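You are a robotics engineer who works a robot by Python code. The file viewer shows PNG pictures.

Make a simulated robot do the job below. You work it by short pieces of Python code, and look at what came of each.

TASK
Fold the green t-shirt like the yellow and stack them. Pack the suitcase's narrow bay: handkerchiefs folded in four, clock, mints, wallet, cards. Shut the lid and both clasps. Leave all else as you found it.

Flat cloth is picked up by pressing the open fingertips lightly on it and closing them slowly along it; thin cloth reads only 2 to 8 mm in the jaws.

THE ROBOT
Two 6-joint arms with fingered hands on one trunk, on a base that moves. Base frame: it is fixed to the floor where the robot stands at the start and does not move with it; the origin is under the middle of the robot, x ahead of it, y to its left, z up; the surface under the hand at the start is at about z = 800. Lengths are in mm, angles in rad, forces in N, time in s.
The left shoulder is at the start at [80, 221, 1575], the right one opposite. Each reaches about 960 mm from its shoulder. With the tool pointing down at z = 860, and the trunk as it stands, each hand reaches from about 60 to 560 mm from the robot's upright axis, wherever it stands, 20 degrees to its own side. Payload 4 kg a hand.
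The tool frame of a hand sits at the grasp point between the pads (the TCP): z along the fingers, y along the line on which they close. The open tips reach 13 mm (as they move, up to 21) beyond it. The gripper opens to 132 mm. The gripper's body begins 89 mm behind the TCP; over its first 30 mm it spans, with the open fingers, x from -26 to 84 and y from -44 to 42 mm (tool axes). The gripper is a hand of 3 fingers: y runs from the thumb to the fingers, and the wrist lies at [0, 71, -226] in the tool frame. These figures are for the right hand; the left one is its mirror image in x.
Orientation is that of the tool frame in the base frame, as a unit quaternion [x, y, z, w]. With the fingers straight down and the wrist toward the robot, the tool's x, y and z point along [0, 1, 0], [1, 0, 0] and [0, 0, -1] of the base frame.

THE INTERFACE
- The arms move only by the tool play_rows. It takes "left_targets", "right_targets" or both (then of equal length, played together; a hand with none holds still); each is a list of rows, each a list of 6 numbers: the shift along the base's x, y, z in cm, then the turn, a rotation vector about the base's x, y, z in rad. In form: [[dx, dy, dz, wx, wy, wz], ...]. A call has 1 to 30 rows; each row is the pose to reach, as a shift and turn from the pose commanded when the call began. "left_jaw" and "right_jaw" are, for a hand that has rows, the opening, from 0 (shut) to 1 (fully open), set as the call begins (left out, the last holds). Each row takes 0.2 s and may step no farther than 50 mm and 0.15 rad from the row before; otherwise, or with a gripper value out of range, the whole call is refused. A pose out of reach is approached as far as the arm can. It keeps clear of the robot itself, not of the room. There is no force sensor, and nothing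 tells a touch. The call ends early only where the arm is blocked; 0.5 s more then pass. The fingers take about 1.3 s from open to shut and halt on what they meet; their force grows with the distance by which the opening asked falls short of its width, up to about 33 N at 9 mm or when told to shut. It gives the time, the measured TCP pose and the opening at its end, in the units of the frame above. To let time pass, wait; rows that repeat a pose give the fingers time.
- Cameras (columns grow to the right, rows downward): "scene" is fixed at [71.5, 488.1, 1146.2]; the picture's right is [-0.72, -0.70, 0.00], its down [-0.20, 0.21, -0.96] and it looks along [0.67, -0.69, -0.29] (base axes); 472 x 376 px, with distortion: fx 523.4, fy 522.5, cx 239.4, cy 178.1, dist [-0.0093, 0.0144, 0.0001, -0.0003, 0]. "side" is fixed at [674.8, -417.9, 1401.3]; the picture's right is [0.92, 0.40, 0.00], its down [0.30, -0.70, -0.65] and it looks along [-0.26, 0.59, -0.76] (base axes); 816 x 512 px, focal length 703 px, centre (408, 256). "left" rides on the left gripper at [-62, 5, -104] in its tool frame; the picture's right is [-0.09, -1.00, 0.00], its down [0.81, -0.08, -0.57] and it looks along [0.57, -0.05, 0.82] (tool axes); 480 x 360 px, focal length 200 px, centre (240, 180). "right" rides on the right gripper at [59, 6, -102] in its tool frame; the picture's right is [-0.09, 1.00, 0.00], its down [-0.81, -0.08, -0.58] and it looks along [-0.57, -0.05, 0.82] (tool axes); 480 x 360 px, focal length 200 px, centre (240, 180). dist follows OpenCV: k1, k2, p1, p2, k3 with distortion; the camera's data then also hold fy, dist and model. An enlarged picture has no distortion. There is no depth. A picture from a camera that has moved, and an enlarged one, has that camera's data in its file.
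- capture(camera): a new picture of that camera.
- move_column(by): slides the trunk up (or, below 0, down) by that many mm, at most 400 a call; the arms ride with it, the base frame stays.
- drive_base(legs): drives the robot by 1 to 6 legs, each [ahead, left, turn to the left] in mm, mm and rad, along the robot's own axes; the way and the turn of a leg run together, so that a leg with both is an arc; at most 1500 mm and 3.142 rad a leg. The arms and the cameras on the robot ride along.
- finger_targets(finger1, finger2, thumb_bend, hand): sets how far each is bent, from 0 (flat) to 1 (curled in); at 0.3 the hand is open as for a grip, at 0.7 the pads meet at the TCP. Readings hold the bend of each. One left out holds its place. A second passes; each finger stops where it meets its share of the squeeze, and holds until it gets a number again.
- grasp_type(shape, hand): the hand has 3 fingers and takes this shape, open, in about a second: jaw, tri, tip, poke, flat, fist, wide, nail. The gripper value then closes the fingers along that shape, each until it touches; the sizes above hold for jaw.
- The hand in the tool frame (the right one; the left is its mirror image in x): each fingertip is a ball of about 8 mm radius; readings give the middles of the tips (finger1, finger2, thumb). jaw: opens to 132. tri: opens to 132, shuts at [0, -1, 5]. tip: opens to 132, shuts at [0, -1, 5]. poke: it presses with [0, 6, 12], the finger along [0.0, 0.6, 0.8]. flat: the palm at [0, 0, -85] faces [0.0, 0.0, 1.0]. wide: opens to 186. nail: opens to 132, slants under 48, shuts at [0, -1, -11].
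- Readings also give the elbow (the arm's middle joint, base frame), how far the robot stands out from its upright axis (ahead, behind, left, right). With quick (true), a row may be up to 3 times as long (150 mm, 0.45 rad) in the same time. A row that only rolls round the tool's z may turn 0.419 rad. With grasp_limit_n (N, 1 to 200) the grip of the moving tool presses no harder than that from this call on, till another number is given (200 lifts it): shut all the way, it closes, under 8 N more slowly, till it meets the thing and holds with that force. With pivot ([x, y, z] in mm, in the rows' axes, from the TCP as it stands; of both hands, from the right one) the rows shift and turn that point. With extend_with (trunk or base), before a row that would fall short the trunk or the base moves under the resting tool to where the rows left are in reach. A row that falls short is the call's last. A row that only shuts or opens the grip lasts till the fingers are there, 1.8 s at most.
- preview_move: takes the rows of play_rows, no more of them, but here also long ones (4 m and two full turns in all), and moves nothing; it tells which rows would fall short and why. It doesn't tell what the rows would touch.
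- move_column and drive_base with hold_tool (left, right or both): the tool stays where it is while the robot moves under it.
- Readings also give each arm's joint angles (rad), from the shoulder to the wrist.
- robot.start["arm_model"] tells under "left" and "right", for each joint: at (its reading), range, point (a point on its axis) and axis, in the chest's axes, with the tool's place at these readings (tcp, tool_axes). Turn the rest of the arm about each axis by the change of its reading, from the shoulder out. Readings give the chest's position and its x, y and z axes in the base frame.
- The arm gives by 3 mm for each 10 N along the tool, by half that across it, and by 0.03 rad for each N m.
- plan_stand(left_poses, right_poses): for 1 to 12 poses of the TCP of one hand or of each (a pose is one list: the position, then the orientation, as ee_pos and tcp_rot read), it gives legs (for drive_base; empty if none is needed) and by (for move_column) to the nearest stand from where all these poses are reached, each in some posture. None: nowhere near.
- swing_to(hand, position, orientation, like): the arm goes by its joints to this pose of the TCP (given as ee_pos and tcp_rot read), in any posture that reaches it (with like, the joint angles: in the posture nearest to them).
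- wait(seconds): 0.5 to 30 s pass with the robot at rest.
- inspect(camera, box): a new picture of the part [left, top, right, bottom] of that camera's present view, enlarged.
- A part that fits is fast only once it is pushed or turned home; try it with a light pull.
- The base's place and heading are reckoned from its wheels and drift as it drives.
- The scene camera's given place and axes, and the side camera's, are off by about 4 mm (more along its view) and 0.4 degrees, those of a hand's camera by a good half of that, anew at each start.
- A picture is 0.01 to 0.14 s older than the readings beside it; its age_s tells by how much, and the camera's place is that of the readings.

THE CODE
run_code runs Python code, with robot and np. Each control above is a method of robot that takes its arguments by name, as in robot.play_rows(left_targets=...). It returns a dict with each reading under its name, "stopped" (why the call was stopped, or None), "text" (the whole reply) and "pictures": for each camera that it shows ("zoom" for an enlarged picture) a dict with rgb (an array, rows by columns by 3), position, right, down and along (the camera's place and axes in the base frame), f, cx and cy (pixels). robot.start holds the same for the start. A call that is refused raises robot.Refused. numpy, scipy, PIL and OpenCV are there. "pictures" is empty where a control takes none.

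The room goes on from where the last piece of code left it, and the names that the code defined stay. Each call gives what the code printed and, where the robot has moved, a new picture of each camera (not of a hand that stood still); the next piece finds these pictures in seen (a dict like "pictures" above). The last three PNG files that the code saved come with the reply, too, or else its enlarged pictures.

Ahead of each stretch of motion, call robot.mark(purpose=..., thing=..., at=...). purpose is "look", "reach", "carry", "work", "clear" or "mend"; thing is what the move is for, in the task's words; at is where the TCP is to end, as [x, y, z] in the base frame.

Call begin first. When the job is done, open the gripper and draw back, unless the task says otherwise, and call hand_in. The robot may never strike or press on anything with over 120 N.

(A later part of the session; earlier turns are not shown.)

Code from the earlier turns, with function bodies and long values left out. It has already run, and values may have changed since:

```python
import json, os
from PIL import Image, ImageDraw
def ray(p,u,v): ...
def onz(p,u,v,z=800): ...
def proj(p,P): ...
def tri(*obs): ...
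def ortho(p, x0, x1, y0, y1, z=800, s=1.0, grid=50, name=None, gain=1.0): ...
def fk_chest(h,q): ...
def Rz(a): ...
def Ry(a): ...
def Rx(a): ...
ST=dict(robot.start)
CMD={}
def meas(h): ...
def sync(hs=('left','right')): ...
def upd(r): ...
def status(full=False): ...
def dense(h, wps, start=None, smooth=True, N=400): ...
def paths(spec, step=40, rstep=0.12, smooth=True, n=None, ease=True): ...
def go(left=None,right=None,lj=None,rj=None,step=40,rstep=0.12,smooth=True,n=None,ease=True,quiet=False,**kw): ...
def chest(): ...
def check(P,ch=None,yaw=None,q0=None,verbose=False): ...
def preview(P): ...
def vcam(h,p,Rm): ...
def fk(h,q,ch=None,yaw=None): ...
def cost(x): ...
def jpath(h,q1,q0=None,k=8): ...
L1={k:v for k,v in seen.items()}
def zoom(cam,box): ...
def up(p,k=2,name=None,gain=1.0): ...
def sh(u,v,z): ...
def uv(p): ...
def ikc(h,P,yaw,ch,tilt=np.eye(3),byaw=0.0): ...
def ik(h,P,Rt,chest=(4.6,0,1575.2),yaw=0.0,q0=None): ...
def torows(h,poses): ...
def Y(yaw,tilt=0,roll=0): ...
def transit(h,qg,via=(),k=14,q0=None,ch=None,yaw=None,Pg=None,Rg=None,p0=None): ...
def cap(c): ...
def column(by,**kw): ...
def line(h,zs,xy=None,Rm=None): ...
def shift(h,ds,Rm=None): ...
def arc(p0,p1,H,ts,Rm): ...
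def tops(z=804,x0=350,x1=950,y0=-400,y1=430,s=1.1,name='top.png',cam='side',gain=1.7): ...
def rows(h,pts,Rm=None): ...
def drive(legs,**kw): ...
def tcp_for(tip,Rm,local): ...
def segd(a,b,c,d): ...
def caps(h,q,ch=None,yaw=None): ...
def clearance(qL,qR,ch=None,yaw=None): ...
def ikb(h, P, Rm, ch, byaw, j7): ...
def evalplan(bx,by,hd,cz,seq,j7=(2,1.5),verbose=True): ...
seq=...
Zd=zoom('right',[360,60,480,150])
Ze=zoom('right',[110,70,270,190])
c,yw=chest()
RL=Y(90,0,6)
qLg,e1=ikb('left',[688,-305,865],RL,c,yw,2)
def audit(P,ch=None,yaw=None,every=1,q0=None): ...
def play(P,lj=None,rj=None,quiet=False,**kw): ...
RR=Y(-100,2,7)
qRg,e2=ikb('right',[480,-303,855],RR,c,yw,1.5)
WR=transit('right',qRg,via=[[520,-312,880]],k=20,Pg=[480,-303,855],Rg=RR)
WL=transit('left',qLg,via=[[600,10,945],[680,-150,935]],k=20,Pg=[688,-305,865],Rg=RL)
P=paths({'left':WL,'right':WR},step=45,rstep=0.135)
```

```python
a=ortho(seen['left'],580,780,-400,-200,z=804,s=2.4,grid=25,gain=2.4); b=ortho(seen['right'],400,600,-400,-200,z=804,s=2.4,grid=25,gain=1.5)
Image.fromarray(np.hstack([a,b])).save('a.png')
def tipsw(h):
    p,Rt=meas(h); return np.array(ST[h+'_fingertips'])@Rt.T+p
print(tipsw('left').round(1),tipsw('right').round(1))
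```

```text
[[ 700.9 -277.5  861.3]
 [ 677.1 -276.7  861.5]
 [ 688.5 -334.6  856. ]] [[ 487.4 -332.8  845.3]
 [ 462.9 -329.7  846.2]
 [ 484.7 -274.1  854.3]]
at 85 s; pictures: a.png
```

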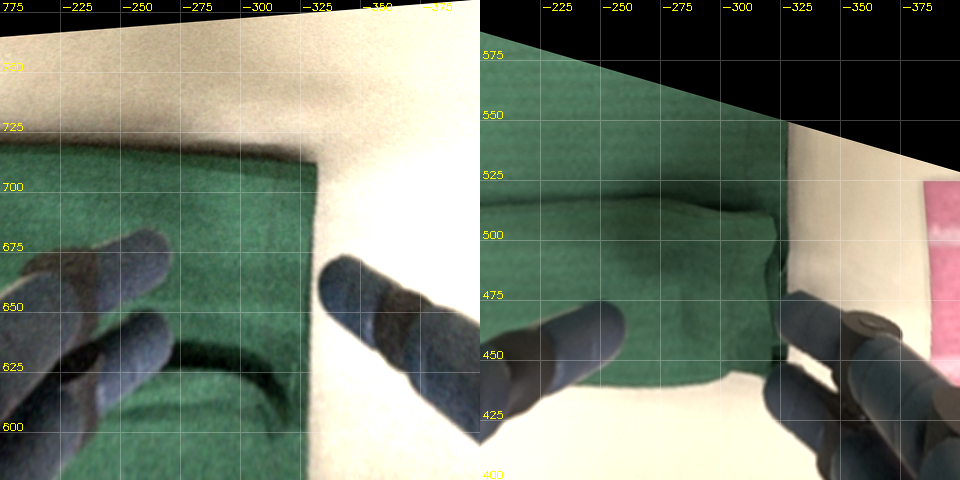

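```python
zs=[845,828,819,815.5,814.5]
r=play({'left':line('left',zs,(684,-305.5)),'right':line('right',zs,(482,-304.5))},quiet=True); status(True)
print(tipsw('left').round(1),tipsw('right').round(1))
```

```text
t=86.2 base=[157.9, 1.8, -0.396] chest=[159.8, -2.5, 1400.7] stopped=None
 left p=[ 685.  -307.6  816.9] d=[ 1.  -2.1  2.4] dR=0.005 w=40.6 q=[-0.47  0.54  0.    1.    0.42 -1.1   2.33]
   tips=[[-12.0, 29.7, 5.3], [11.9, 28.3, 5.0], [0.2, -27.7, 4.2]] bend=[0.58, 0.58, 0.58]
 right p=[ 481.5 -306.3  817.4] d=[-0.5 -1.8  2.9] dR=0.007 w=42.3 q=[ 0.09 -0.08  0.    1.78  0.82 -1.88  1.45]
   tips=[[12.5, 27.9, 5.8], [-12.2, 26.3, 3.7], [-0.3, -30.1, 4.0]] bend=[0.58, 0.59, 0.57]
[[ 697.1 -277.5  814.7]
 [ 673.2 -278.9  814.8]
 [ 684.8 -334.7  809.9]] [[ 489.1 -335.1  808.5]
 [ 465.  -329.4  810.4]
 [ 486.6 -276.4  817. ]]
at 86 s; pictures: scene, right, left, side
```

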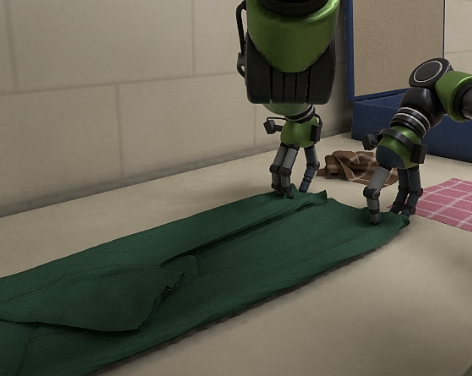

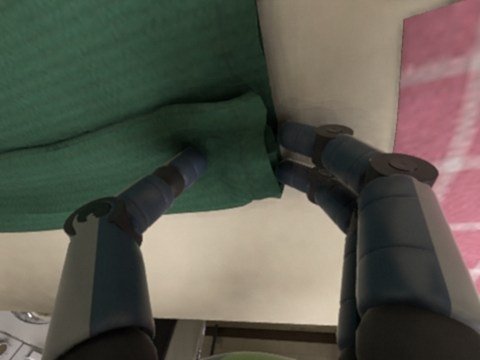

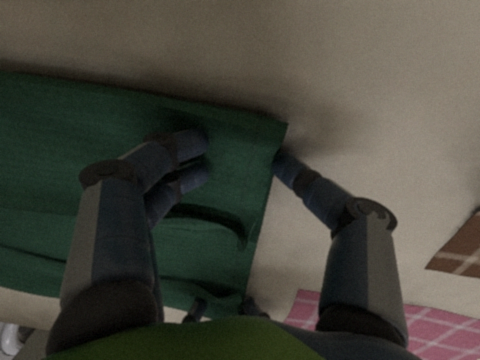

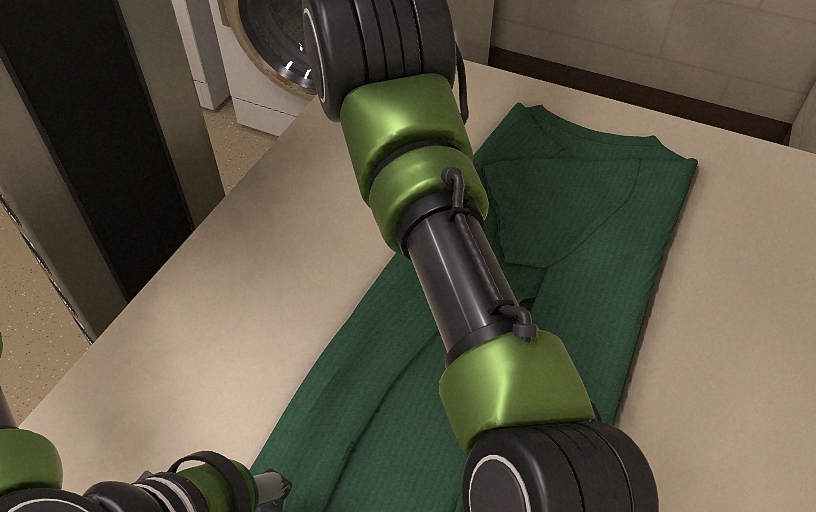

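```python
robot.mark(purpose='work',thing='green t-shirt: fold the hem up to the collar',at=[498,115,840])
ds=[[0,4,0],[0,9,0],[0,14,0],[0,16,0],[0,16,0]]
r=play({'left':shift('left',ds),'right':shift('right',ds)},lj=0,rj=0,grasp_limit_n=7,quiet=True); status(True)
Za=zoom('left',[170,90,330,210]); Zb=zoom('right',[170,90,330,210])
Image.fromarray(np.hstack([up(Za,1,None,2.6),up(Zb,1,None,1.7)])).save('a.png')
```

```text
t=87.9 base=[158.0, 1.9, -0.396] chest=[160.3, -2.0, 1400.6] stopped=None
 left p=[ 685.  -290.1  816.4] d=[ 1.  -0.6  1.9] dR=0.003 w=8.8 q=[-0.45  0.5   0.    1.07  0.42 -1.13  2.32]
   tips=[[-12.2, 11.9, 4.5], [11.6, 11.8, 4.8], [-0.3, -13.6, 3.7]] bend=[0.68, 0.68, 0.67]
 right p=[ 482.7 -289.6  816.9] d=[ 0.7 -1.1  2.4] dR=0.003 w=5.2 q=[ 0.05 -0.09  0.    1.8   0.83 -1.85  1.48]
   tips=[[11.7, 11.2, 5.9], [-11.6, 11.0, 5.2], [0.8, -12.6, 5.0]] bend=[0.68, 0.68, 0.68]
at 89 s; pictures: scene, right, left, side, a.png
```

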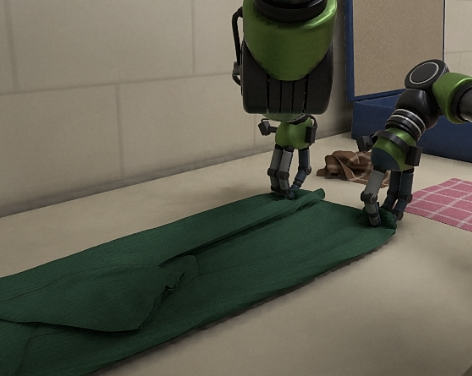

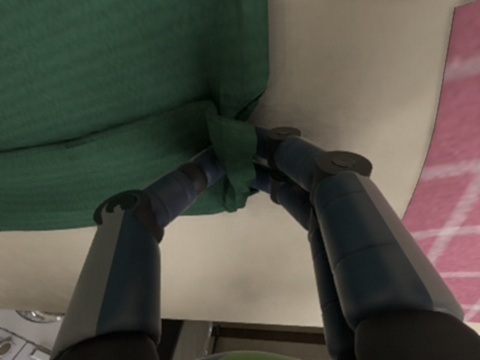

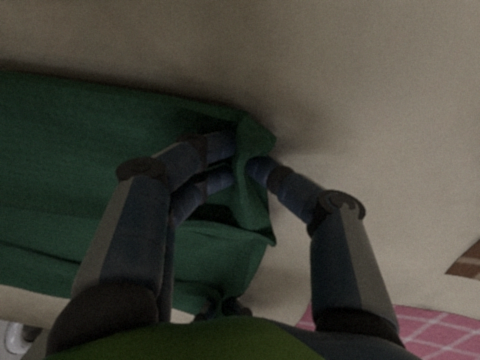

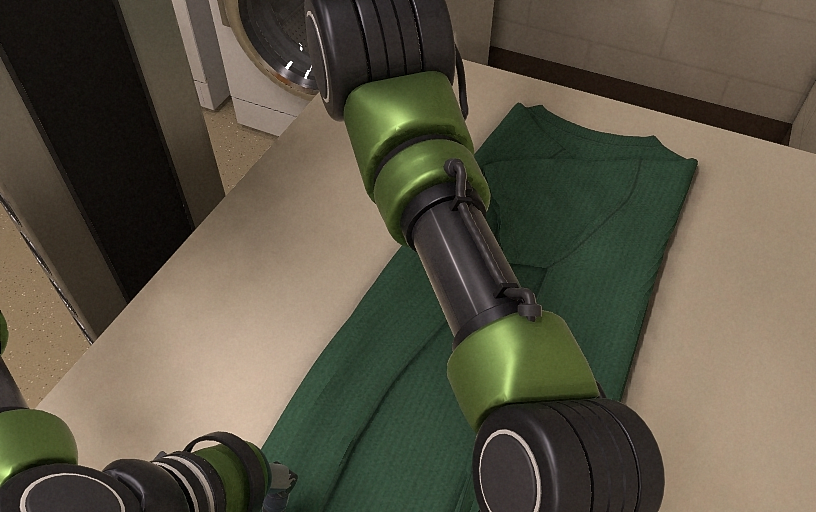

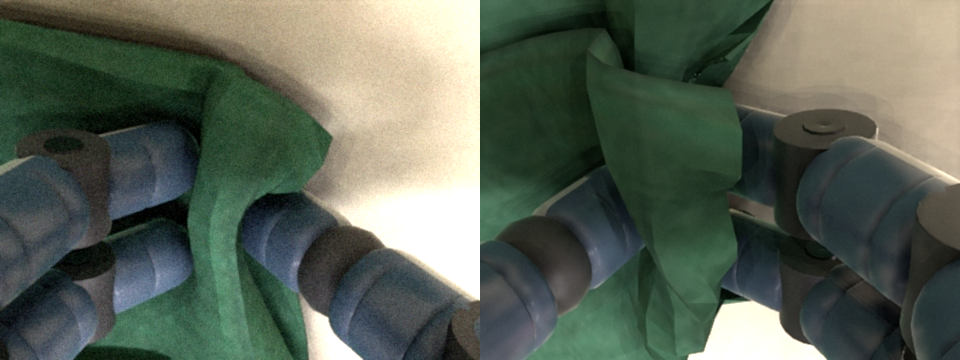

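```python
ds=[[0,0,0],[0,0,2],[0,0,10],[0,0,20]]
r=play({'left':shift('left',ds),'right':shift('right',ds)},lj=0,rj=0,grasp_limit_n=200,quiet=True); status(True)
r=column(140)
Zc=zoom('scene',[240,80,440,240]); _=up(Zc,1.5,'a.png',2.0)
```

```text
t=90.5 base=[158.0, 1.9, -0.396] chest=[161.5, -3.2, 1400.5] stopped=None
 left p=[ 684.5 -290.3  833.4] d=[ 0.5 -0.8 -1.1] dR=0.008 w=4.5 q=[-0.46  0.49  0.    1.14  0.4  -1.18  2.36]
   tips=[[-12.5, 9.8, 4.7], [12.0, 8.1, 5.0], [-0.1, -9.1, 3.0]] bend=[0.69, 0.7, 0.69]
 right p=[ 481.8 -289.9  834.1] d=[-0.2 -1.4 -0.4] dR=0.002 w=2.4 q=[ 0.05 -0.09  0.    1.85  0.84 -1.88  1.52]
   tips=[[11.6, 3.1, 4.9], [-12.1, 5.0, 5.0], [-0.4, -11.9, 3.1]] bend=[0.72, 0.71, 0.67]
t=92.9 base=[158.0, 1.9, -0.396] chest=[161.5, -3.2, 1540.2] stopped=None
 left p=[ 684.6 -290.3  972.7] d=[ 0.6 -0.8 -1.5] dR=0.010 w=4.2 q=[-0.46  0.49  0.    1.13  0.4  -1.18  2.36]
 right p=[ 481.1 -290.1  973. ] d=[-0.9 -1.6 -1.2] dR=0.002 w=2.4 q=[ 0.05 -0.1   0.    1.85  0.84 -1.88  1.51]
at 93 s; pictures: scene, right, left, side, a.png
```

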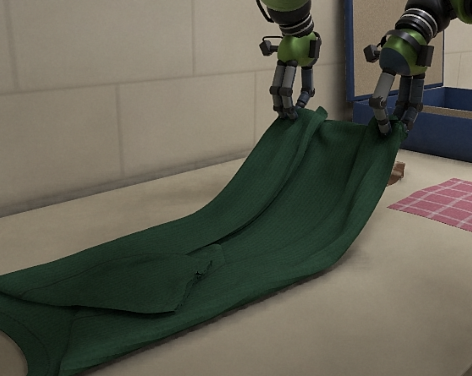

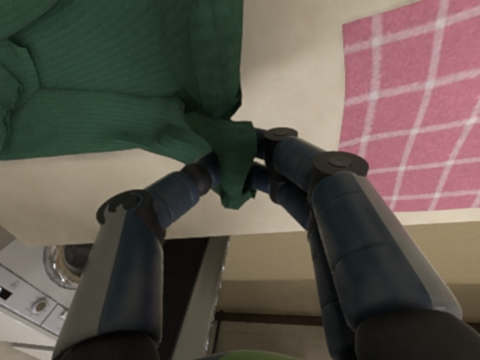

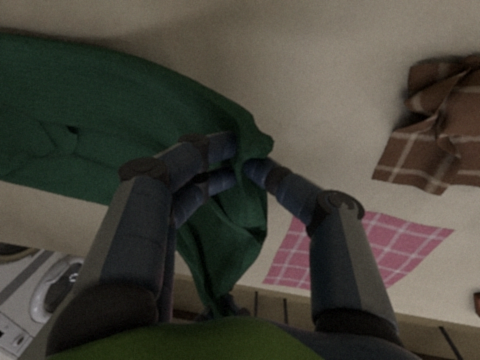

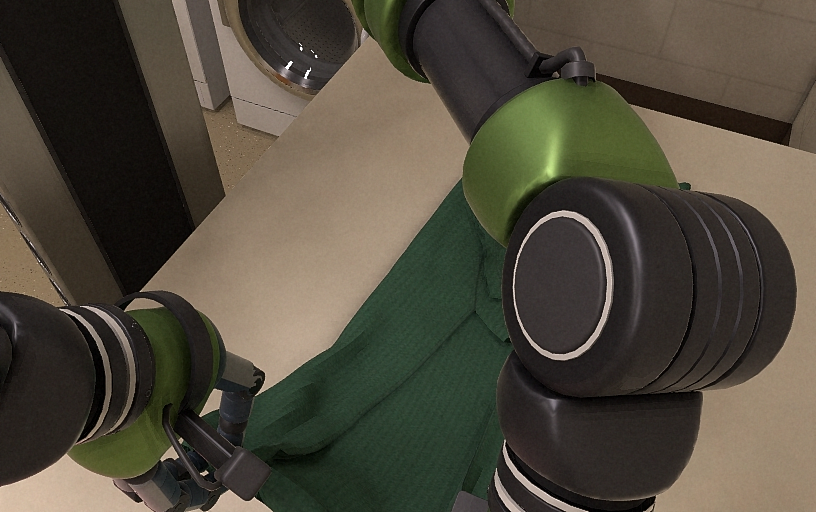

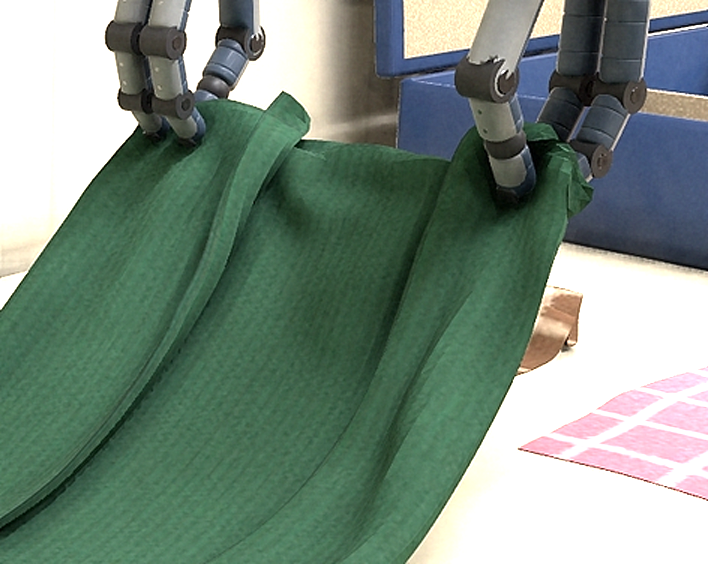

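```python
WL=[([684,-292,1040],Y(90,0,-5)),([686,-280,1080],Y(90,0,-12)),([694,-190,1085],Y(89,0,-18)),([700,-100,1072],Y(88,0,-20))]
WR=[([481,-292,1040],Y(-100,10,0)),([483,-279,1080],Y(-100,16,-4)),([491,-185,1085],Y(-98,14,-6)),([497,-90,1072],Y(-97,10,-6))]
P=paths({'left':WL,'right':WR},step=28,rstep=0.1); q=audit(P,every=2); preview(P)
```

```text
0  l [ 684. -291.  990.] z[ 0.   0.1 -1. ] e0 dq0.07 low1019 | r [ 481. -290.  990.] z[ 0.1  0.1 -1. ] e0 dq0.06 low1017 | (74, 'neck-cam')
2  l [ 684. -292. 1045.] z[ 0.  -0.1 -1. ] e0 dq0.11 low1071 | r [ 481. -292. 1045.] z[ 0.2 -0.  -1. ] e0 dq0.11 low1073 | (88, 'neck-cam')
4  l [ 687. -267. 1082.] z[ 0.  -0.2 -1. ] e0 dq0.09 low1104 | r [ 484. -265. 1082.] z[ 0.3 -0.1 -1. ] e0 dq0.09 low1104 | (99, 'neck-cam')
6  l [ 692. -215. 1085.] z[ 0.  -0.3 -1. ] e0 dq0.06 low1104 | r [ 489. -211. 1085.] z[ 0.3 -0.1 -1. ] e0 dq0.11 low1103 | (97, 'neck-cam')
8  l [ 696. -163. 1084.] z[ 0.  -0.3 -0.9] e0 dq0.06 low1101 | r [ 493. -157. 1084.] z[ 0.2 -0.1 -1. ] e0 dq0.09 low1102 | (93, 'neck-cam')
10  l [ 699. -112. 1075.] z[ 0.  -0.3 -0.9] e0 dq0.06 low1091 | r [ 496. -103. 1075.] z[ 0.2 -0.1 -1. ] e0 dq0.08 low1101 | (88, 'neck-cam')
11  l [ 700. -100. 1072.] z[ 0.  -0.3 -0.9] e0 dq0.03 low1088 | r [ 497.  -90. 1072.] z[ 0.2 -0.1 -1. ] e0 dq0.04 low1098 | (85, 'fore-neck')
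every row is in reach
left fingertips at the last pose, as now bent (base frame): [[713.0, -93.0, 1063.0], [689.0, -93.0, 1063.0], [700.0, -110.0, 1071.0]]
right fingertips at the last pose, as now bent (base frame): [[509.0, -95.0, 1069.0], [485.0, -95.0, 1065.0], [499.0, -79.0, 1068.0]]
at 93 s; pictures: scene, side
```

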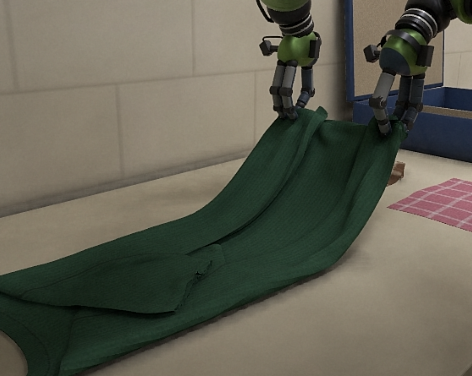

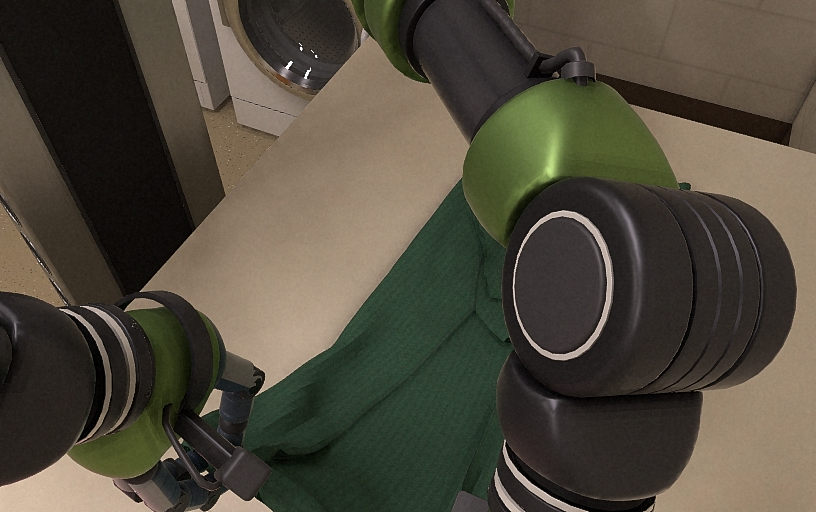

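```python
r=play(P)
_=ortho(cap('scene'),380,850,-250,350,z=804,s=1.5,grid=25,name='a.png',gain=2)
_=tops()
```

```text
t=96.1 base=[158.0, 1.9, -0.396] chest=[161.5, -1.7, 1540.2] stopped=None
 left p=[ 701.3  -99.7 1071.2] d=[ 1.3  0.3 -0.8] dR=0.009 w=4.2 q=[ 0.07  0.1   0.    1.85  0.97 -1.52  2.03]
 right p=[ 496.6  -90.4 1071.7] d=[-0.4 -0.4 -0.3] dR=0.004 w=2.8 q=[-0.71 -0.1   0.    2.19  0.48 -1.64  2.08]
at 96 s; pictures: scene, right, left, side, a.png, top.png
```

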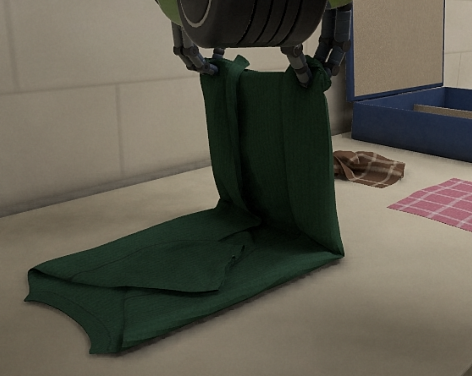

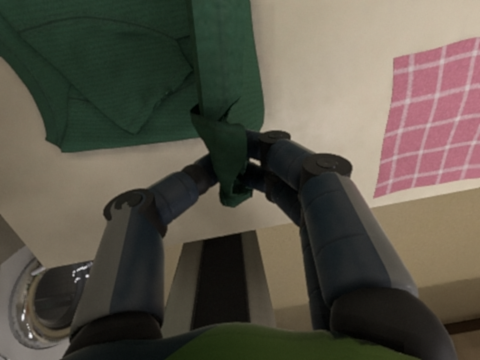

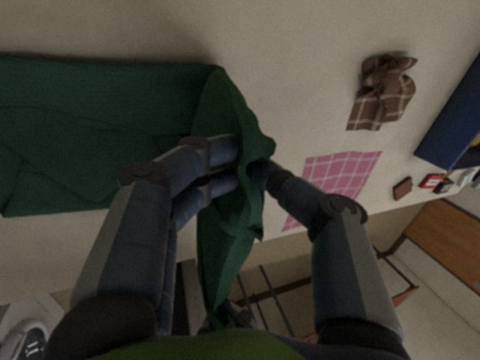

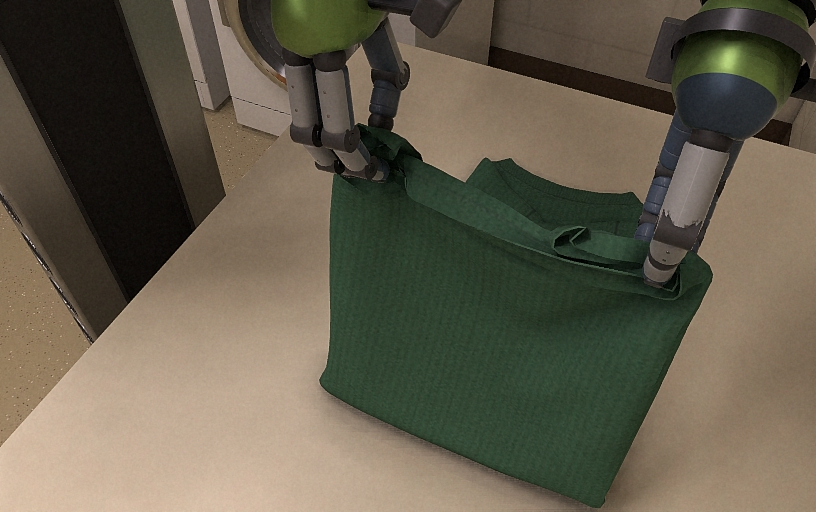

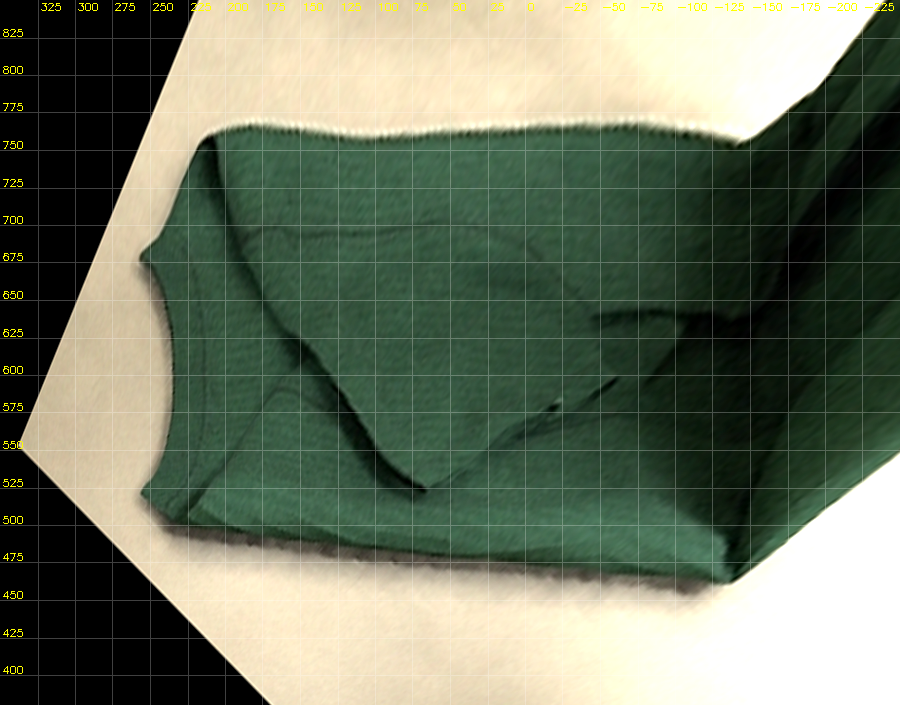

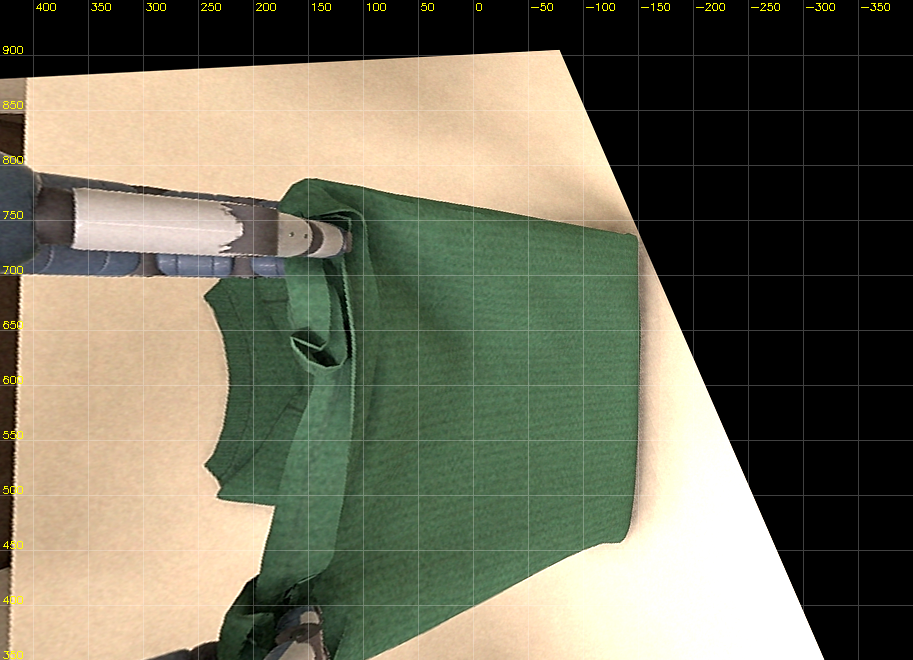

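```python
WL=[([708,20,975],Y(87,0,-22)),([714,105,895],Y(86,0,-22)),([716,138,852],Y(85,0,-20))]
WR=[([505,34,975],Y(-98,6,-3)),([511,121,895],Y(-99,2,0)),([514,155,852],Y(-100,0,2))]
P=paths({'left':WL,'right':WR},step=30,rstep=0.1); q=audit(P,every=3); preview(P)
evalplan(158,2,-22.7,1540,[('land',[718,160,836],Y(85,0,-20),[515,177,836],Y(-100,0,2))])
```

```text
0  l [ 701.  -87. 1062.] z[ 0.  -0.3 -0.9] e0 dq0.05 low1078 | r [ 498.  -77. 1062.] z[ 0.2 -0.1 -1. ] e0 dq0.05 low1089 | (81, 'fore-neck')
3  l [ 705.  -24. 1013.] z[ 0.  -0.4 -0.9] e0 dq0.07 low1028 | r [ 502.  -12. 1013.] z[ 0.1 -0.1 -1. ] e0 dq0.07 low1040 | (57, 'fore-neck')
6  l [709.  37. 960.] z[-0.  -0.4 -0.9] e0 dq0.07 low975 | r [506.  51. 960.] z[ 0.1 -0.  -1. ] e0 dq0.09 low989 | (41, 'fore-neck')
9  l [713.  96. 905.] z[ 0.  -0.4 -0.9] e0 dq0.09 low919 | r [510. 112. 905.] z[ 0. -0. -1.] e0 dq0.12 low935 | (33, 'fore-wrist')
12  l [716. 138. 852.] z[-0.  -0.3 -0.9] e0 dq0.06 low868 | r [514. 155. 852.] z[-0.  0. -1.] e0 dq0.08 low881 | (31, 'fore-wrist')
every row is in reach
left fingertips at the last pose, as now bent (base frame): [[729.0, 144.0, 845.0], [706.0, 146.0, 844.0], [716.0, 127.0, 851.0]]
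right fingertips at the last pose, as now bent (base frame): [[525.0, 150.0, 847.0], [501.0, 152.0, 847.0], [516.0, 166.0, 850.0]]
land    L [ 0.7   0.23  0.96  0.95 -1.68  1.03] 0 R [-1.14  0.39  0.85  0.66 -0.73  2.11] 0 (33, 'fore-wrist')
at 96 s; pictures: scene, side
```

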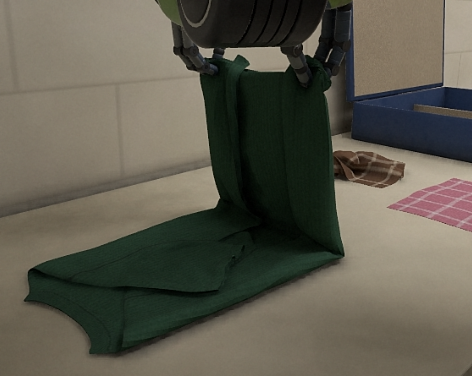

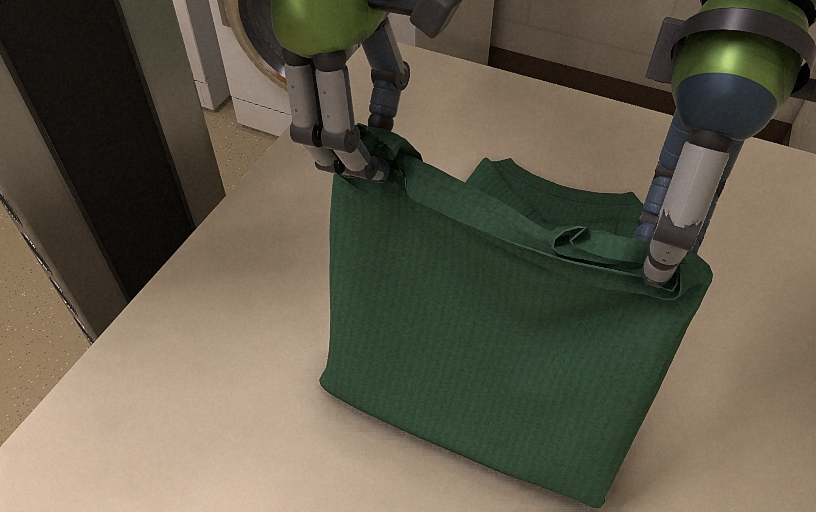

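```python
r=play(P)
_=tops(z=810,y0=-250,y1=350,x0=380,x1=850,s=1.5)
```

```text
t=99.7 base=[158.0, 1.9, -0.396] chest=[162.0, -0.2, 1540.2] stopped=None
 left p=[717.  137.9 851. ] d=[ 1.  -0.1 -1. ] dR=0.005 w=4.2 q=[ 0.66  0.17  0.    1.1   0.97 -1.69  1.12]
 right p=[513.4 155.  852.2] d=[-0.6  0.   0.2] dR=0.006 w=2.8 q=[-1.12  0.3   0.    1.03  0.61 -0.82  2.16]
at 100 s; pictures: scene, right, left, side, top.png
```

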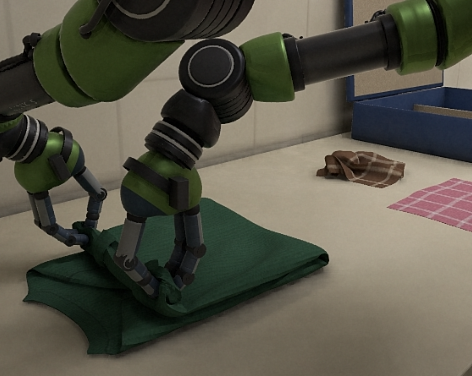

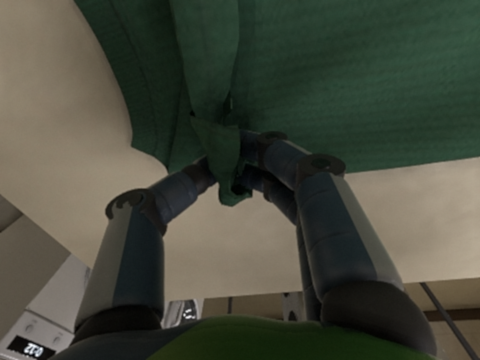

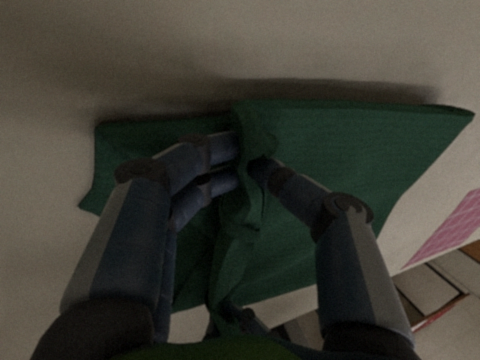

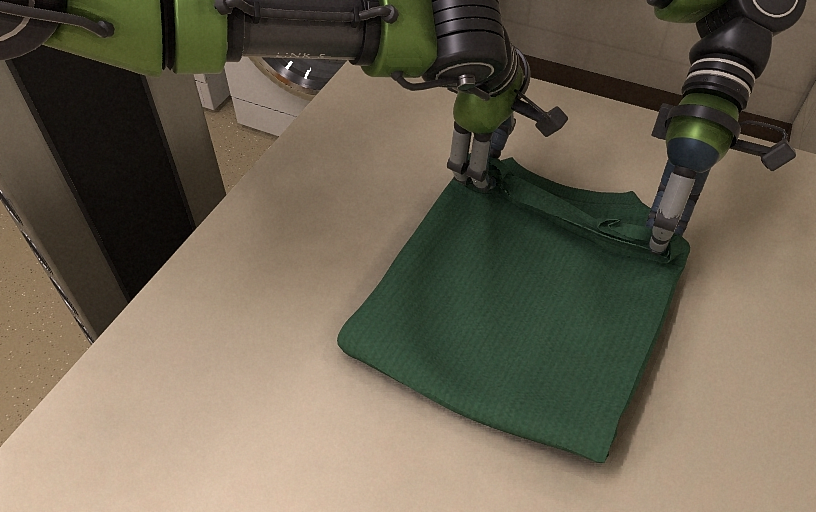

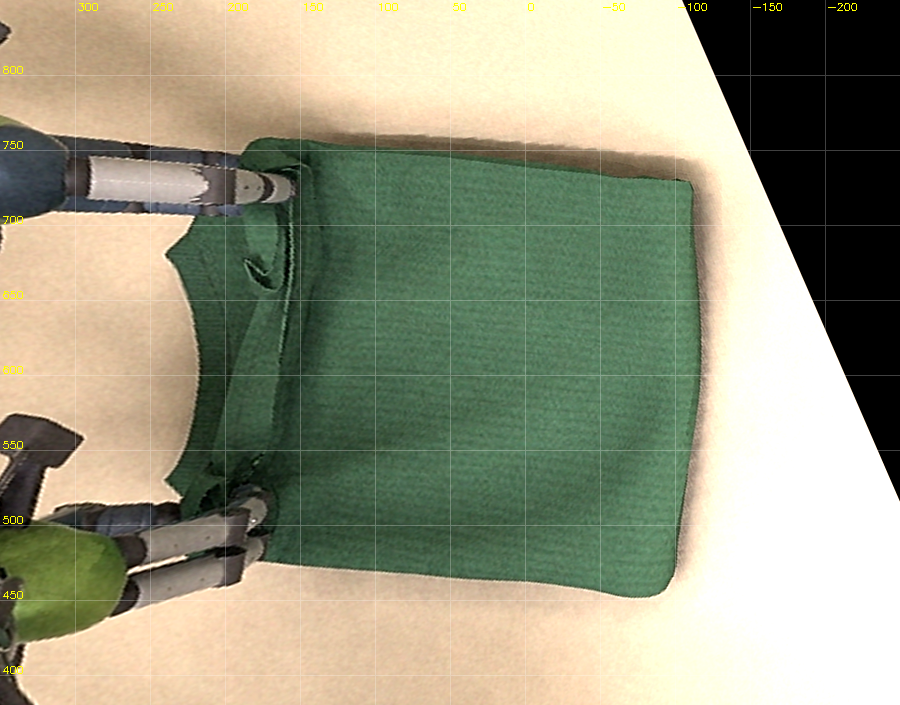

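```python
P={'left':[(np.array(p,float),Y(85,0,-20)) for p in [[716,150,846],[716,160,840],[716,164,837]]],
   'right':[(np.array(p,float),Y(-100,0,2)) for p in [[515,164,846],[516,172,840],[516,176,837]]]}
r=play(P,quiet=True)
robot.mark(purpose='clear',thing='green t-shirt',at=[510,100,900])
PL=[([716,168,838],Y(85,0,-20)),([716,174,842],Y(85,0,-20)),([716,182,856],Y(85,0,-20)),([715,182,880],Y(85,0,-18)),([712,160,900],Y(86,0,-15)),([708,120,905],Y(86,0,-11)),([704,80,905],Y(86,0,-7))]
PR=[([516,180,838],Y(-100,0,2)),([516,186,842],Y(-100,0,2)),([516,193,856],Y(-100,0,2)),([515,192,880],Y(-100,0,2)),([512,170,900],Y(-100,0,2)),([508,130,905],Y(-99,0,3)),([504,90,905],Y(-98,0,4))]
P={'left':[(np.array(p,float),m) for p,m in PL],'right':[(np.array(p,float),m) for p,m in PR]}; q=audit(P)
r=play(P,lj=0.3,rj=0.3)
_=tops(z=810,y0=-250,y1=350,x0=380,x1=850,s=1.5)
Zc=zoom('scene',[0,160,360,376]); _=up(Zc,2,'a.png',2.0)
```

```text
0  l [716. 168. 838.] z[ 0.  -0.3 -0.9] e0 dq0.02 low854 | r [516. 180. 838.] z[ 0.  0. -1.] e0 dq0.02 low867 | (31, 'fore-wrist')
1  l [716. 174. 842.] z[ 0.  -0.3 -0.9] e0 dq0.02 low858 | r [516. 186. 842.] z[ 0.  0. -1.] e0 dq0.02 low871 | (26, 'fore-wrist')
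2  l [716. 182. 856.] z[ 0.  -0.3 -0.9] e0 dq0.06 low872 | r [516. 193. 856.] z[ 0.  0. -1.] e0 dq0.05 low885 | (16, 'fore-wrist')
3  l [715. 182. 880.] z[ 0.  -0.3 -1. ] e0 dq0.15 low898 | r [515. 192. 880.] z[ 0.  0. -1.] e0 dq0.13 low909 | (3, 'fore-wrist')
4  l [712. 160. 900.] z[ 0.  -0.3 -1. ] e0 dq0.16 low920 | r [512. 170. 900.] z[ 0.  0. -1.] e0 dq0.17 low929 | (5, 'fore-wrist')
5  l [708. 120. 905.] z[ 0.  -0.2 -1. ] e0 dq0.13 low928 | r [508. 130. 905.] z[ 0.   0.1 -1. ] e0 dq0.14 low933 | (27, 'fore-wrist')
6  l [704.  80. 905.] z[ 0.  -0.1 -1. ] e0 dq0.14 low931 | r [504.  90. 905.] z[ 0.   0.1 -1. ] e0 dq0.10 low933 | (46, 'fore-neck')
t=103.6 base=[158.0, 1.9, -0.396] chest=[161.7, -0.7, 1540.2] stopped=None
 left p=[704.8  79.4 904.4] d=[ 0.8 -0.6 -0.6] dR=0.003 w=40.9 q=[ 0.41  0.03  0.    1.52  0.82 -1.61  1.49]
 right p=[503.8  89.9 905.1] d=[-0.2 -0.1  0.1] dR=0.003 w=39.9 q=[-1.    0.11  0.    1.44  0.63 -1.06  2.15]
at 104 s; pictures: scene, right, left, side, top.png, a.png
```

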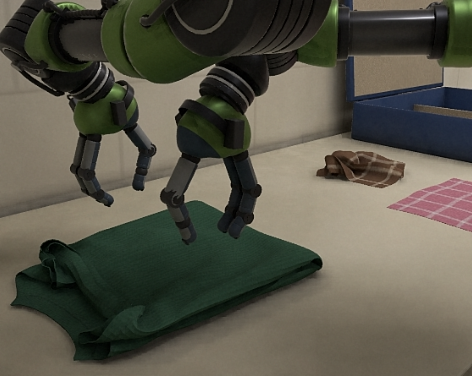

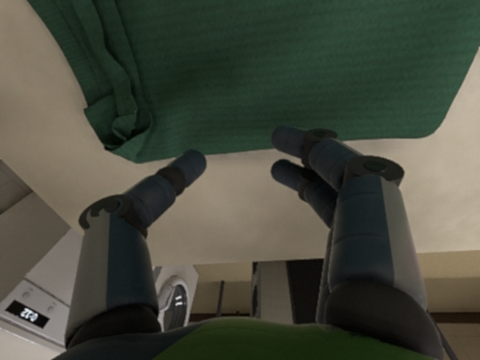

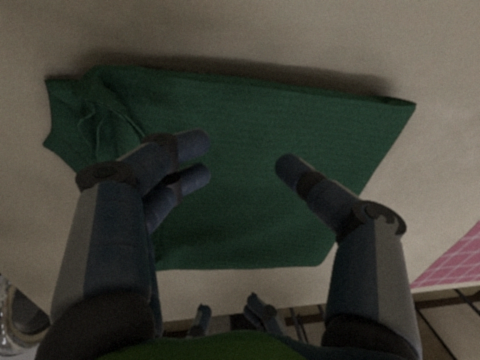

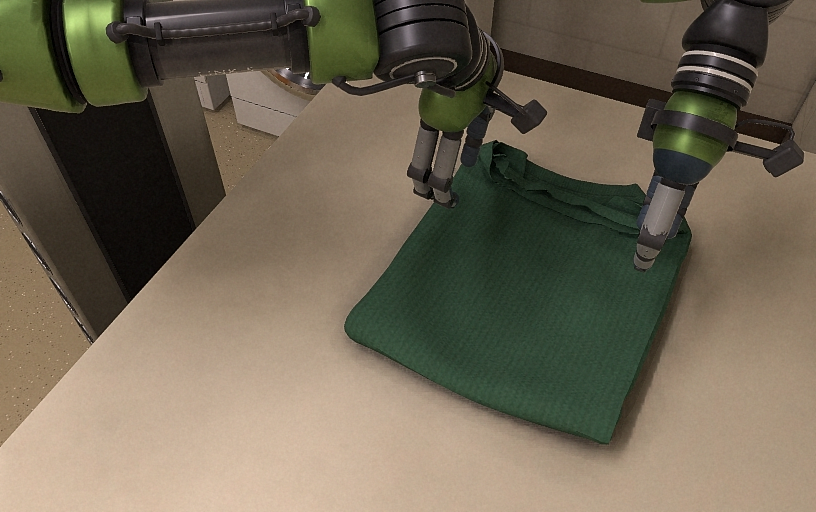

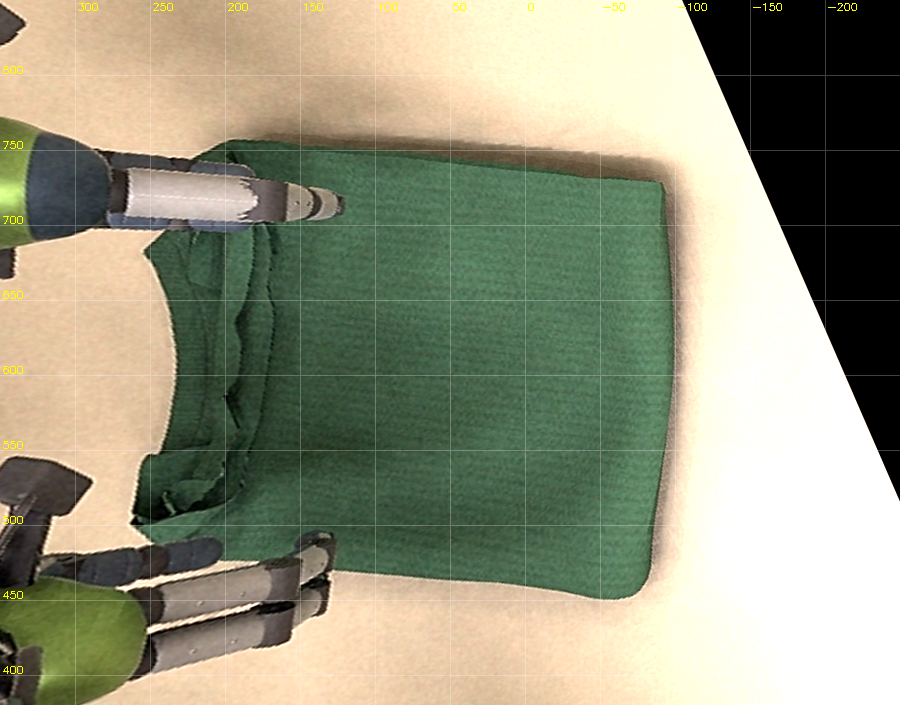

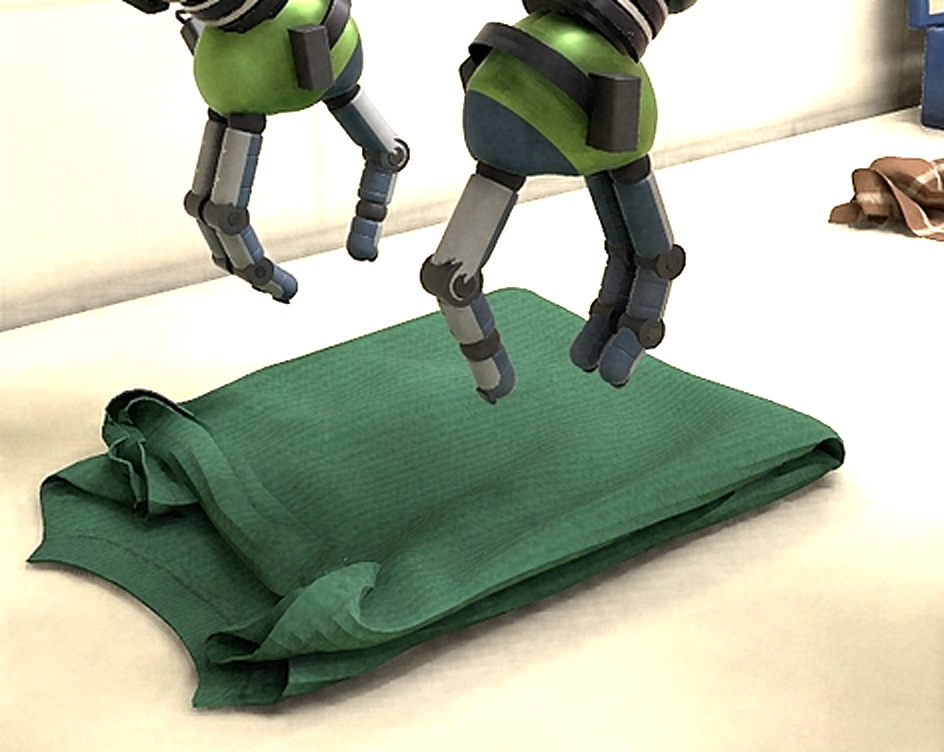

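```python
evalplan(158,2,-22.7,1540,[('pick',[690,-76,821],Y(88,0,15),[492,-66,821],Y(-96,0,15)),('hover',[690,-76,870],Y(88,0,15),[492,-66,870],Y(-96,0,15)),
   ('up1',[690,-20,950],Y(88,0,0),[492,-10,950],Y(-96,8,0)),('up2',[690,60,1070],Y(88,0,-15),[492,70,1070],Y(-96,10,-10)),('up3',[690,120,1170],Y(88,0,-20),[492,130,1170],Y(-96,15,-10))])
print('carry')
for bx,cz in [(0,1585),(60,1585)]:
  evalplan(bx,-995,-2,cz,[('high',[600,-896,1290],Y(168,20),[593,-1094,1290],Y(-2,65)),('over',[780,-900,1280],Y(168,25),[773,-1098,1280],Y(-2,55)),('touch',[830,-902,1175],Y(168,20),[823,-1100,1175],Y(-2,45)),
    ('mid',[680,-898,1040],Y(168,10),[673,-1096,1040],Y(-2,35)),('end',[545,-895,900],Y(168,0),[538,-1093,900],Y(-2,20))],j7=(2.7,0))
```

```text
pick    L [-0.18  0.25  1.04  0.42 -1.11  1.95] 0 R [-0.51 -0.02  1.27  1.02 -1.23  1.44] 0 (62, 'neck-cam')
hover   L [-0.18  0.2   1.26  0.4  -1.26  2.03] 0 R [-0.51 -0.07  1.48  0.98 -1.32  1.58] 0 (62, 'neck-cam')
up1     L [ 0.07  0.04  1.66  0.67 -1.49  1.88] 0 R [-0.85 -0.1   1.81  0.56 -1.23  2.02] 0 (58, 'fore-neck')
up2     L [ 0.42  0.03  1.95  1.01 -1.85  1.88] 0 R [-1.13  0.12  1.93  0.24 -1.54  2.38] 0 (-12, 'fore-neck')
up3     L [ 0.62  0.12  2.11  1.25 -2.01  2.07] 15 R [-1.26  0.32  1.98  0.13 -1.7   2.48] 0 (-38, 'fore-fing')
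carry
high    L [-0.21  0.28  2.18 -0.01 -1.42  3.  ] 25 R [-0.37  0.19  2.2  -0.13 -1.97  0.28] 0 (81, 'wrist-wrist')
over    L [-0.14  0.59  1.57  0.03 -1.03  3.  ] 14 R [-0.24  0.67  1.47 -0.03 -1.88  0.22] 0 (73, 'wrist-wrist')
touch   L [-0.13  0.7   1.1   0.05 -0.75  3.  ] 10 R [-0.21  0.86  0.85  0.01 -1.63  0.2 ] 0 (75, 'wrist-wrist')
mid     L [-0.15  0.32  1.38  0.09 -0.83  3.  ] 16 R [-0.26  0.46  1.22  0.04 -1.76  0.26] 0 (80, 'neck-cam')
end     L [-0.17  0.08  1.32  0.14 -0.71  3.  ] 19 R [-0.3   0.29  1.09  0.11 -1.71  0.29] 0 (80, 'neck-cam')
high    L [-0.24  0.16  2.36 -0.04 -1.48  3.  ] 30 R [-0.43  0.06  2.37 -0.16 -2.01  0.32] 1 (84, 'wrist-wrist')
over    L [-0.16  0.46  1.8   0.01 -1.13  3.  ] 17 R [-0.27  0.53  1.72 -0.04 -1.99  0.23] 0 (75, 'wrist-wrist')
touch   L [-0.14  0.52  1.41  0.05 -0.88  3.  ] 14 R [-0.23  0.65  1.24  0.01 -1.8   0.22] 0 (77, 'neck-cam')
mid     L [-0.16  0.15  1.61  0.09 -0.89  3.  ] 21 R [-0.28  0.29  1.47  0.05 -1.84  0.29] 0 (82, 'neck-cam')
end     L [-0.18 -0.08  1.5   0.15 -0.72  3.  ] 24 R [-0.34  0.12  1.32  0.13 -1.77  0.34] 0 (85, 'neck-cam')
at 104 s; pictures: none, as the robot has not moved
```

```python
import glob
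fs=sorted(glob.glob('pics/*left*')); print(fs[-8:])
im=Image.open(fs[-3]); print(im.info)
```

```text
['pics/138_left.json', 'pics/138_left.png', 'pics/140_left.json', 'pics/140_left.png', 'pics/143_left.json', 'pics/143_left.png', 'pics/148_left.json', 'pics/148_left.png']
{}
at 104 s; pictures: none, as the robot has not moved
```

```python
def load(f):
    d=json.load(open(f.replace('.png','.json'))); d={k:(np.array(v) if isinstance(v,list) else v) for k,v in d.items()}
    d['rgb']=np.array(Image.open(f).convert('RGB')); return d
fs=sorted(glob.glob('pics/*left.png')); 
for f in fs[-7:]: print(f,load(f)['position'])
fr=sorted(glob.glob('pics/*right.png'))
for f in fr[-6:]: print(f,load(f)['position'])
cands=[load(f) for f in fs[-7:]]; pa=max(cands,key=lambda d:d['position'][2])
candr=[load(f) for f in fr[-7:]]; pb=max(candr,key=lambda d:d['position'][2])
a=ortho(pa,-2000,500,-2500,1000,z=0,s=0.26,grid=250,gain=2.6); b=ortho(L1['right'],-2000,500,-2500,1000,z=0,s=0.26,grid=250,gain=1.2); c_=ortho(pb,-2000,500,-2500,1000,z=0,s=0.26,grid=250,gain=1.5)
Image.fromarray(a).save('a.png'); Image.fromarray(np.vstack([b,c_])).save('b.png')
Image.fromarray(up(pa,2,None,2.6)).save('c.png')
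```

```text
pics/128_left.png [ 747.6 -295.4  922.3]
pics/132_left.png [ 747.6 -294.8 1078.2]
pics/134_left.png [ 747.6 -294.8 1078.2]
pics/138_left.png [ 765.3  -60.8 1167.4]
pics/140_left.png [ 765.3  -60.8 1167.4]
pics/143_left.png [778.4 174.2 946.5]
pics/148_left.png [ 767.1   94.9 1005.9]
pics/132_right.png [ 532.3 -315.8 1069.8]
pics/134_right.png [ 532.3 -315.8 1069.8]
pics/138_right.png [ 536.3  -91.7 1183.7]
pics/140_right.png [ 536.3  -91.7 1183.7]
pics/143_right.png [572.2 134.  956.2]
pics/148_right.png [ 562.7   67.4 1007.7]
at 104 s; pictures: a.png, b.png, c.png
```

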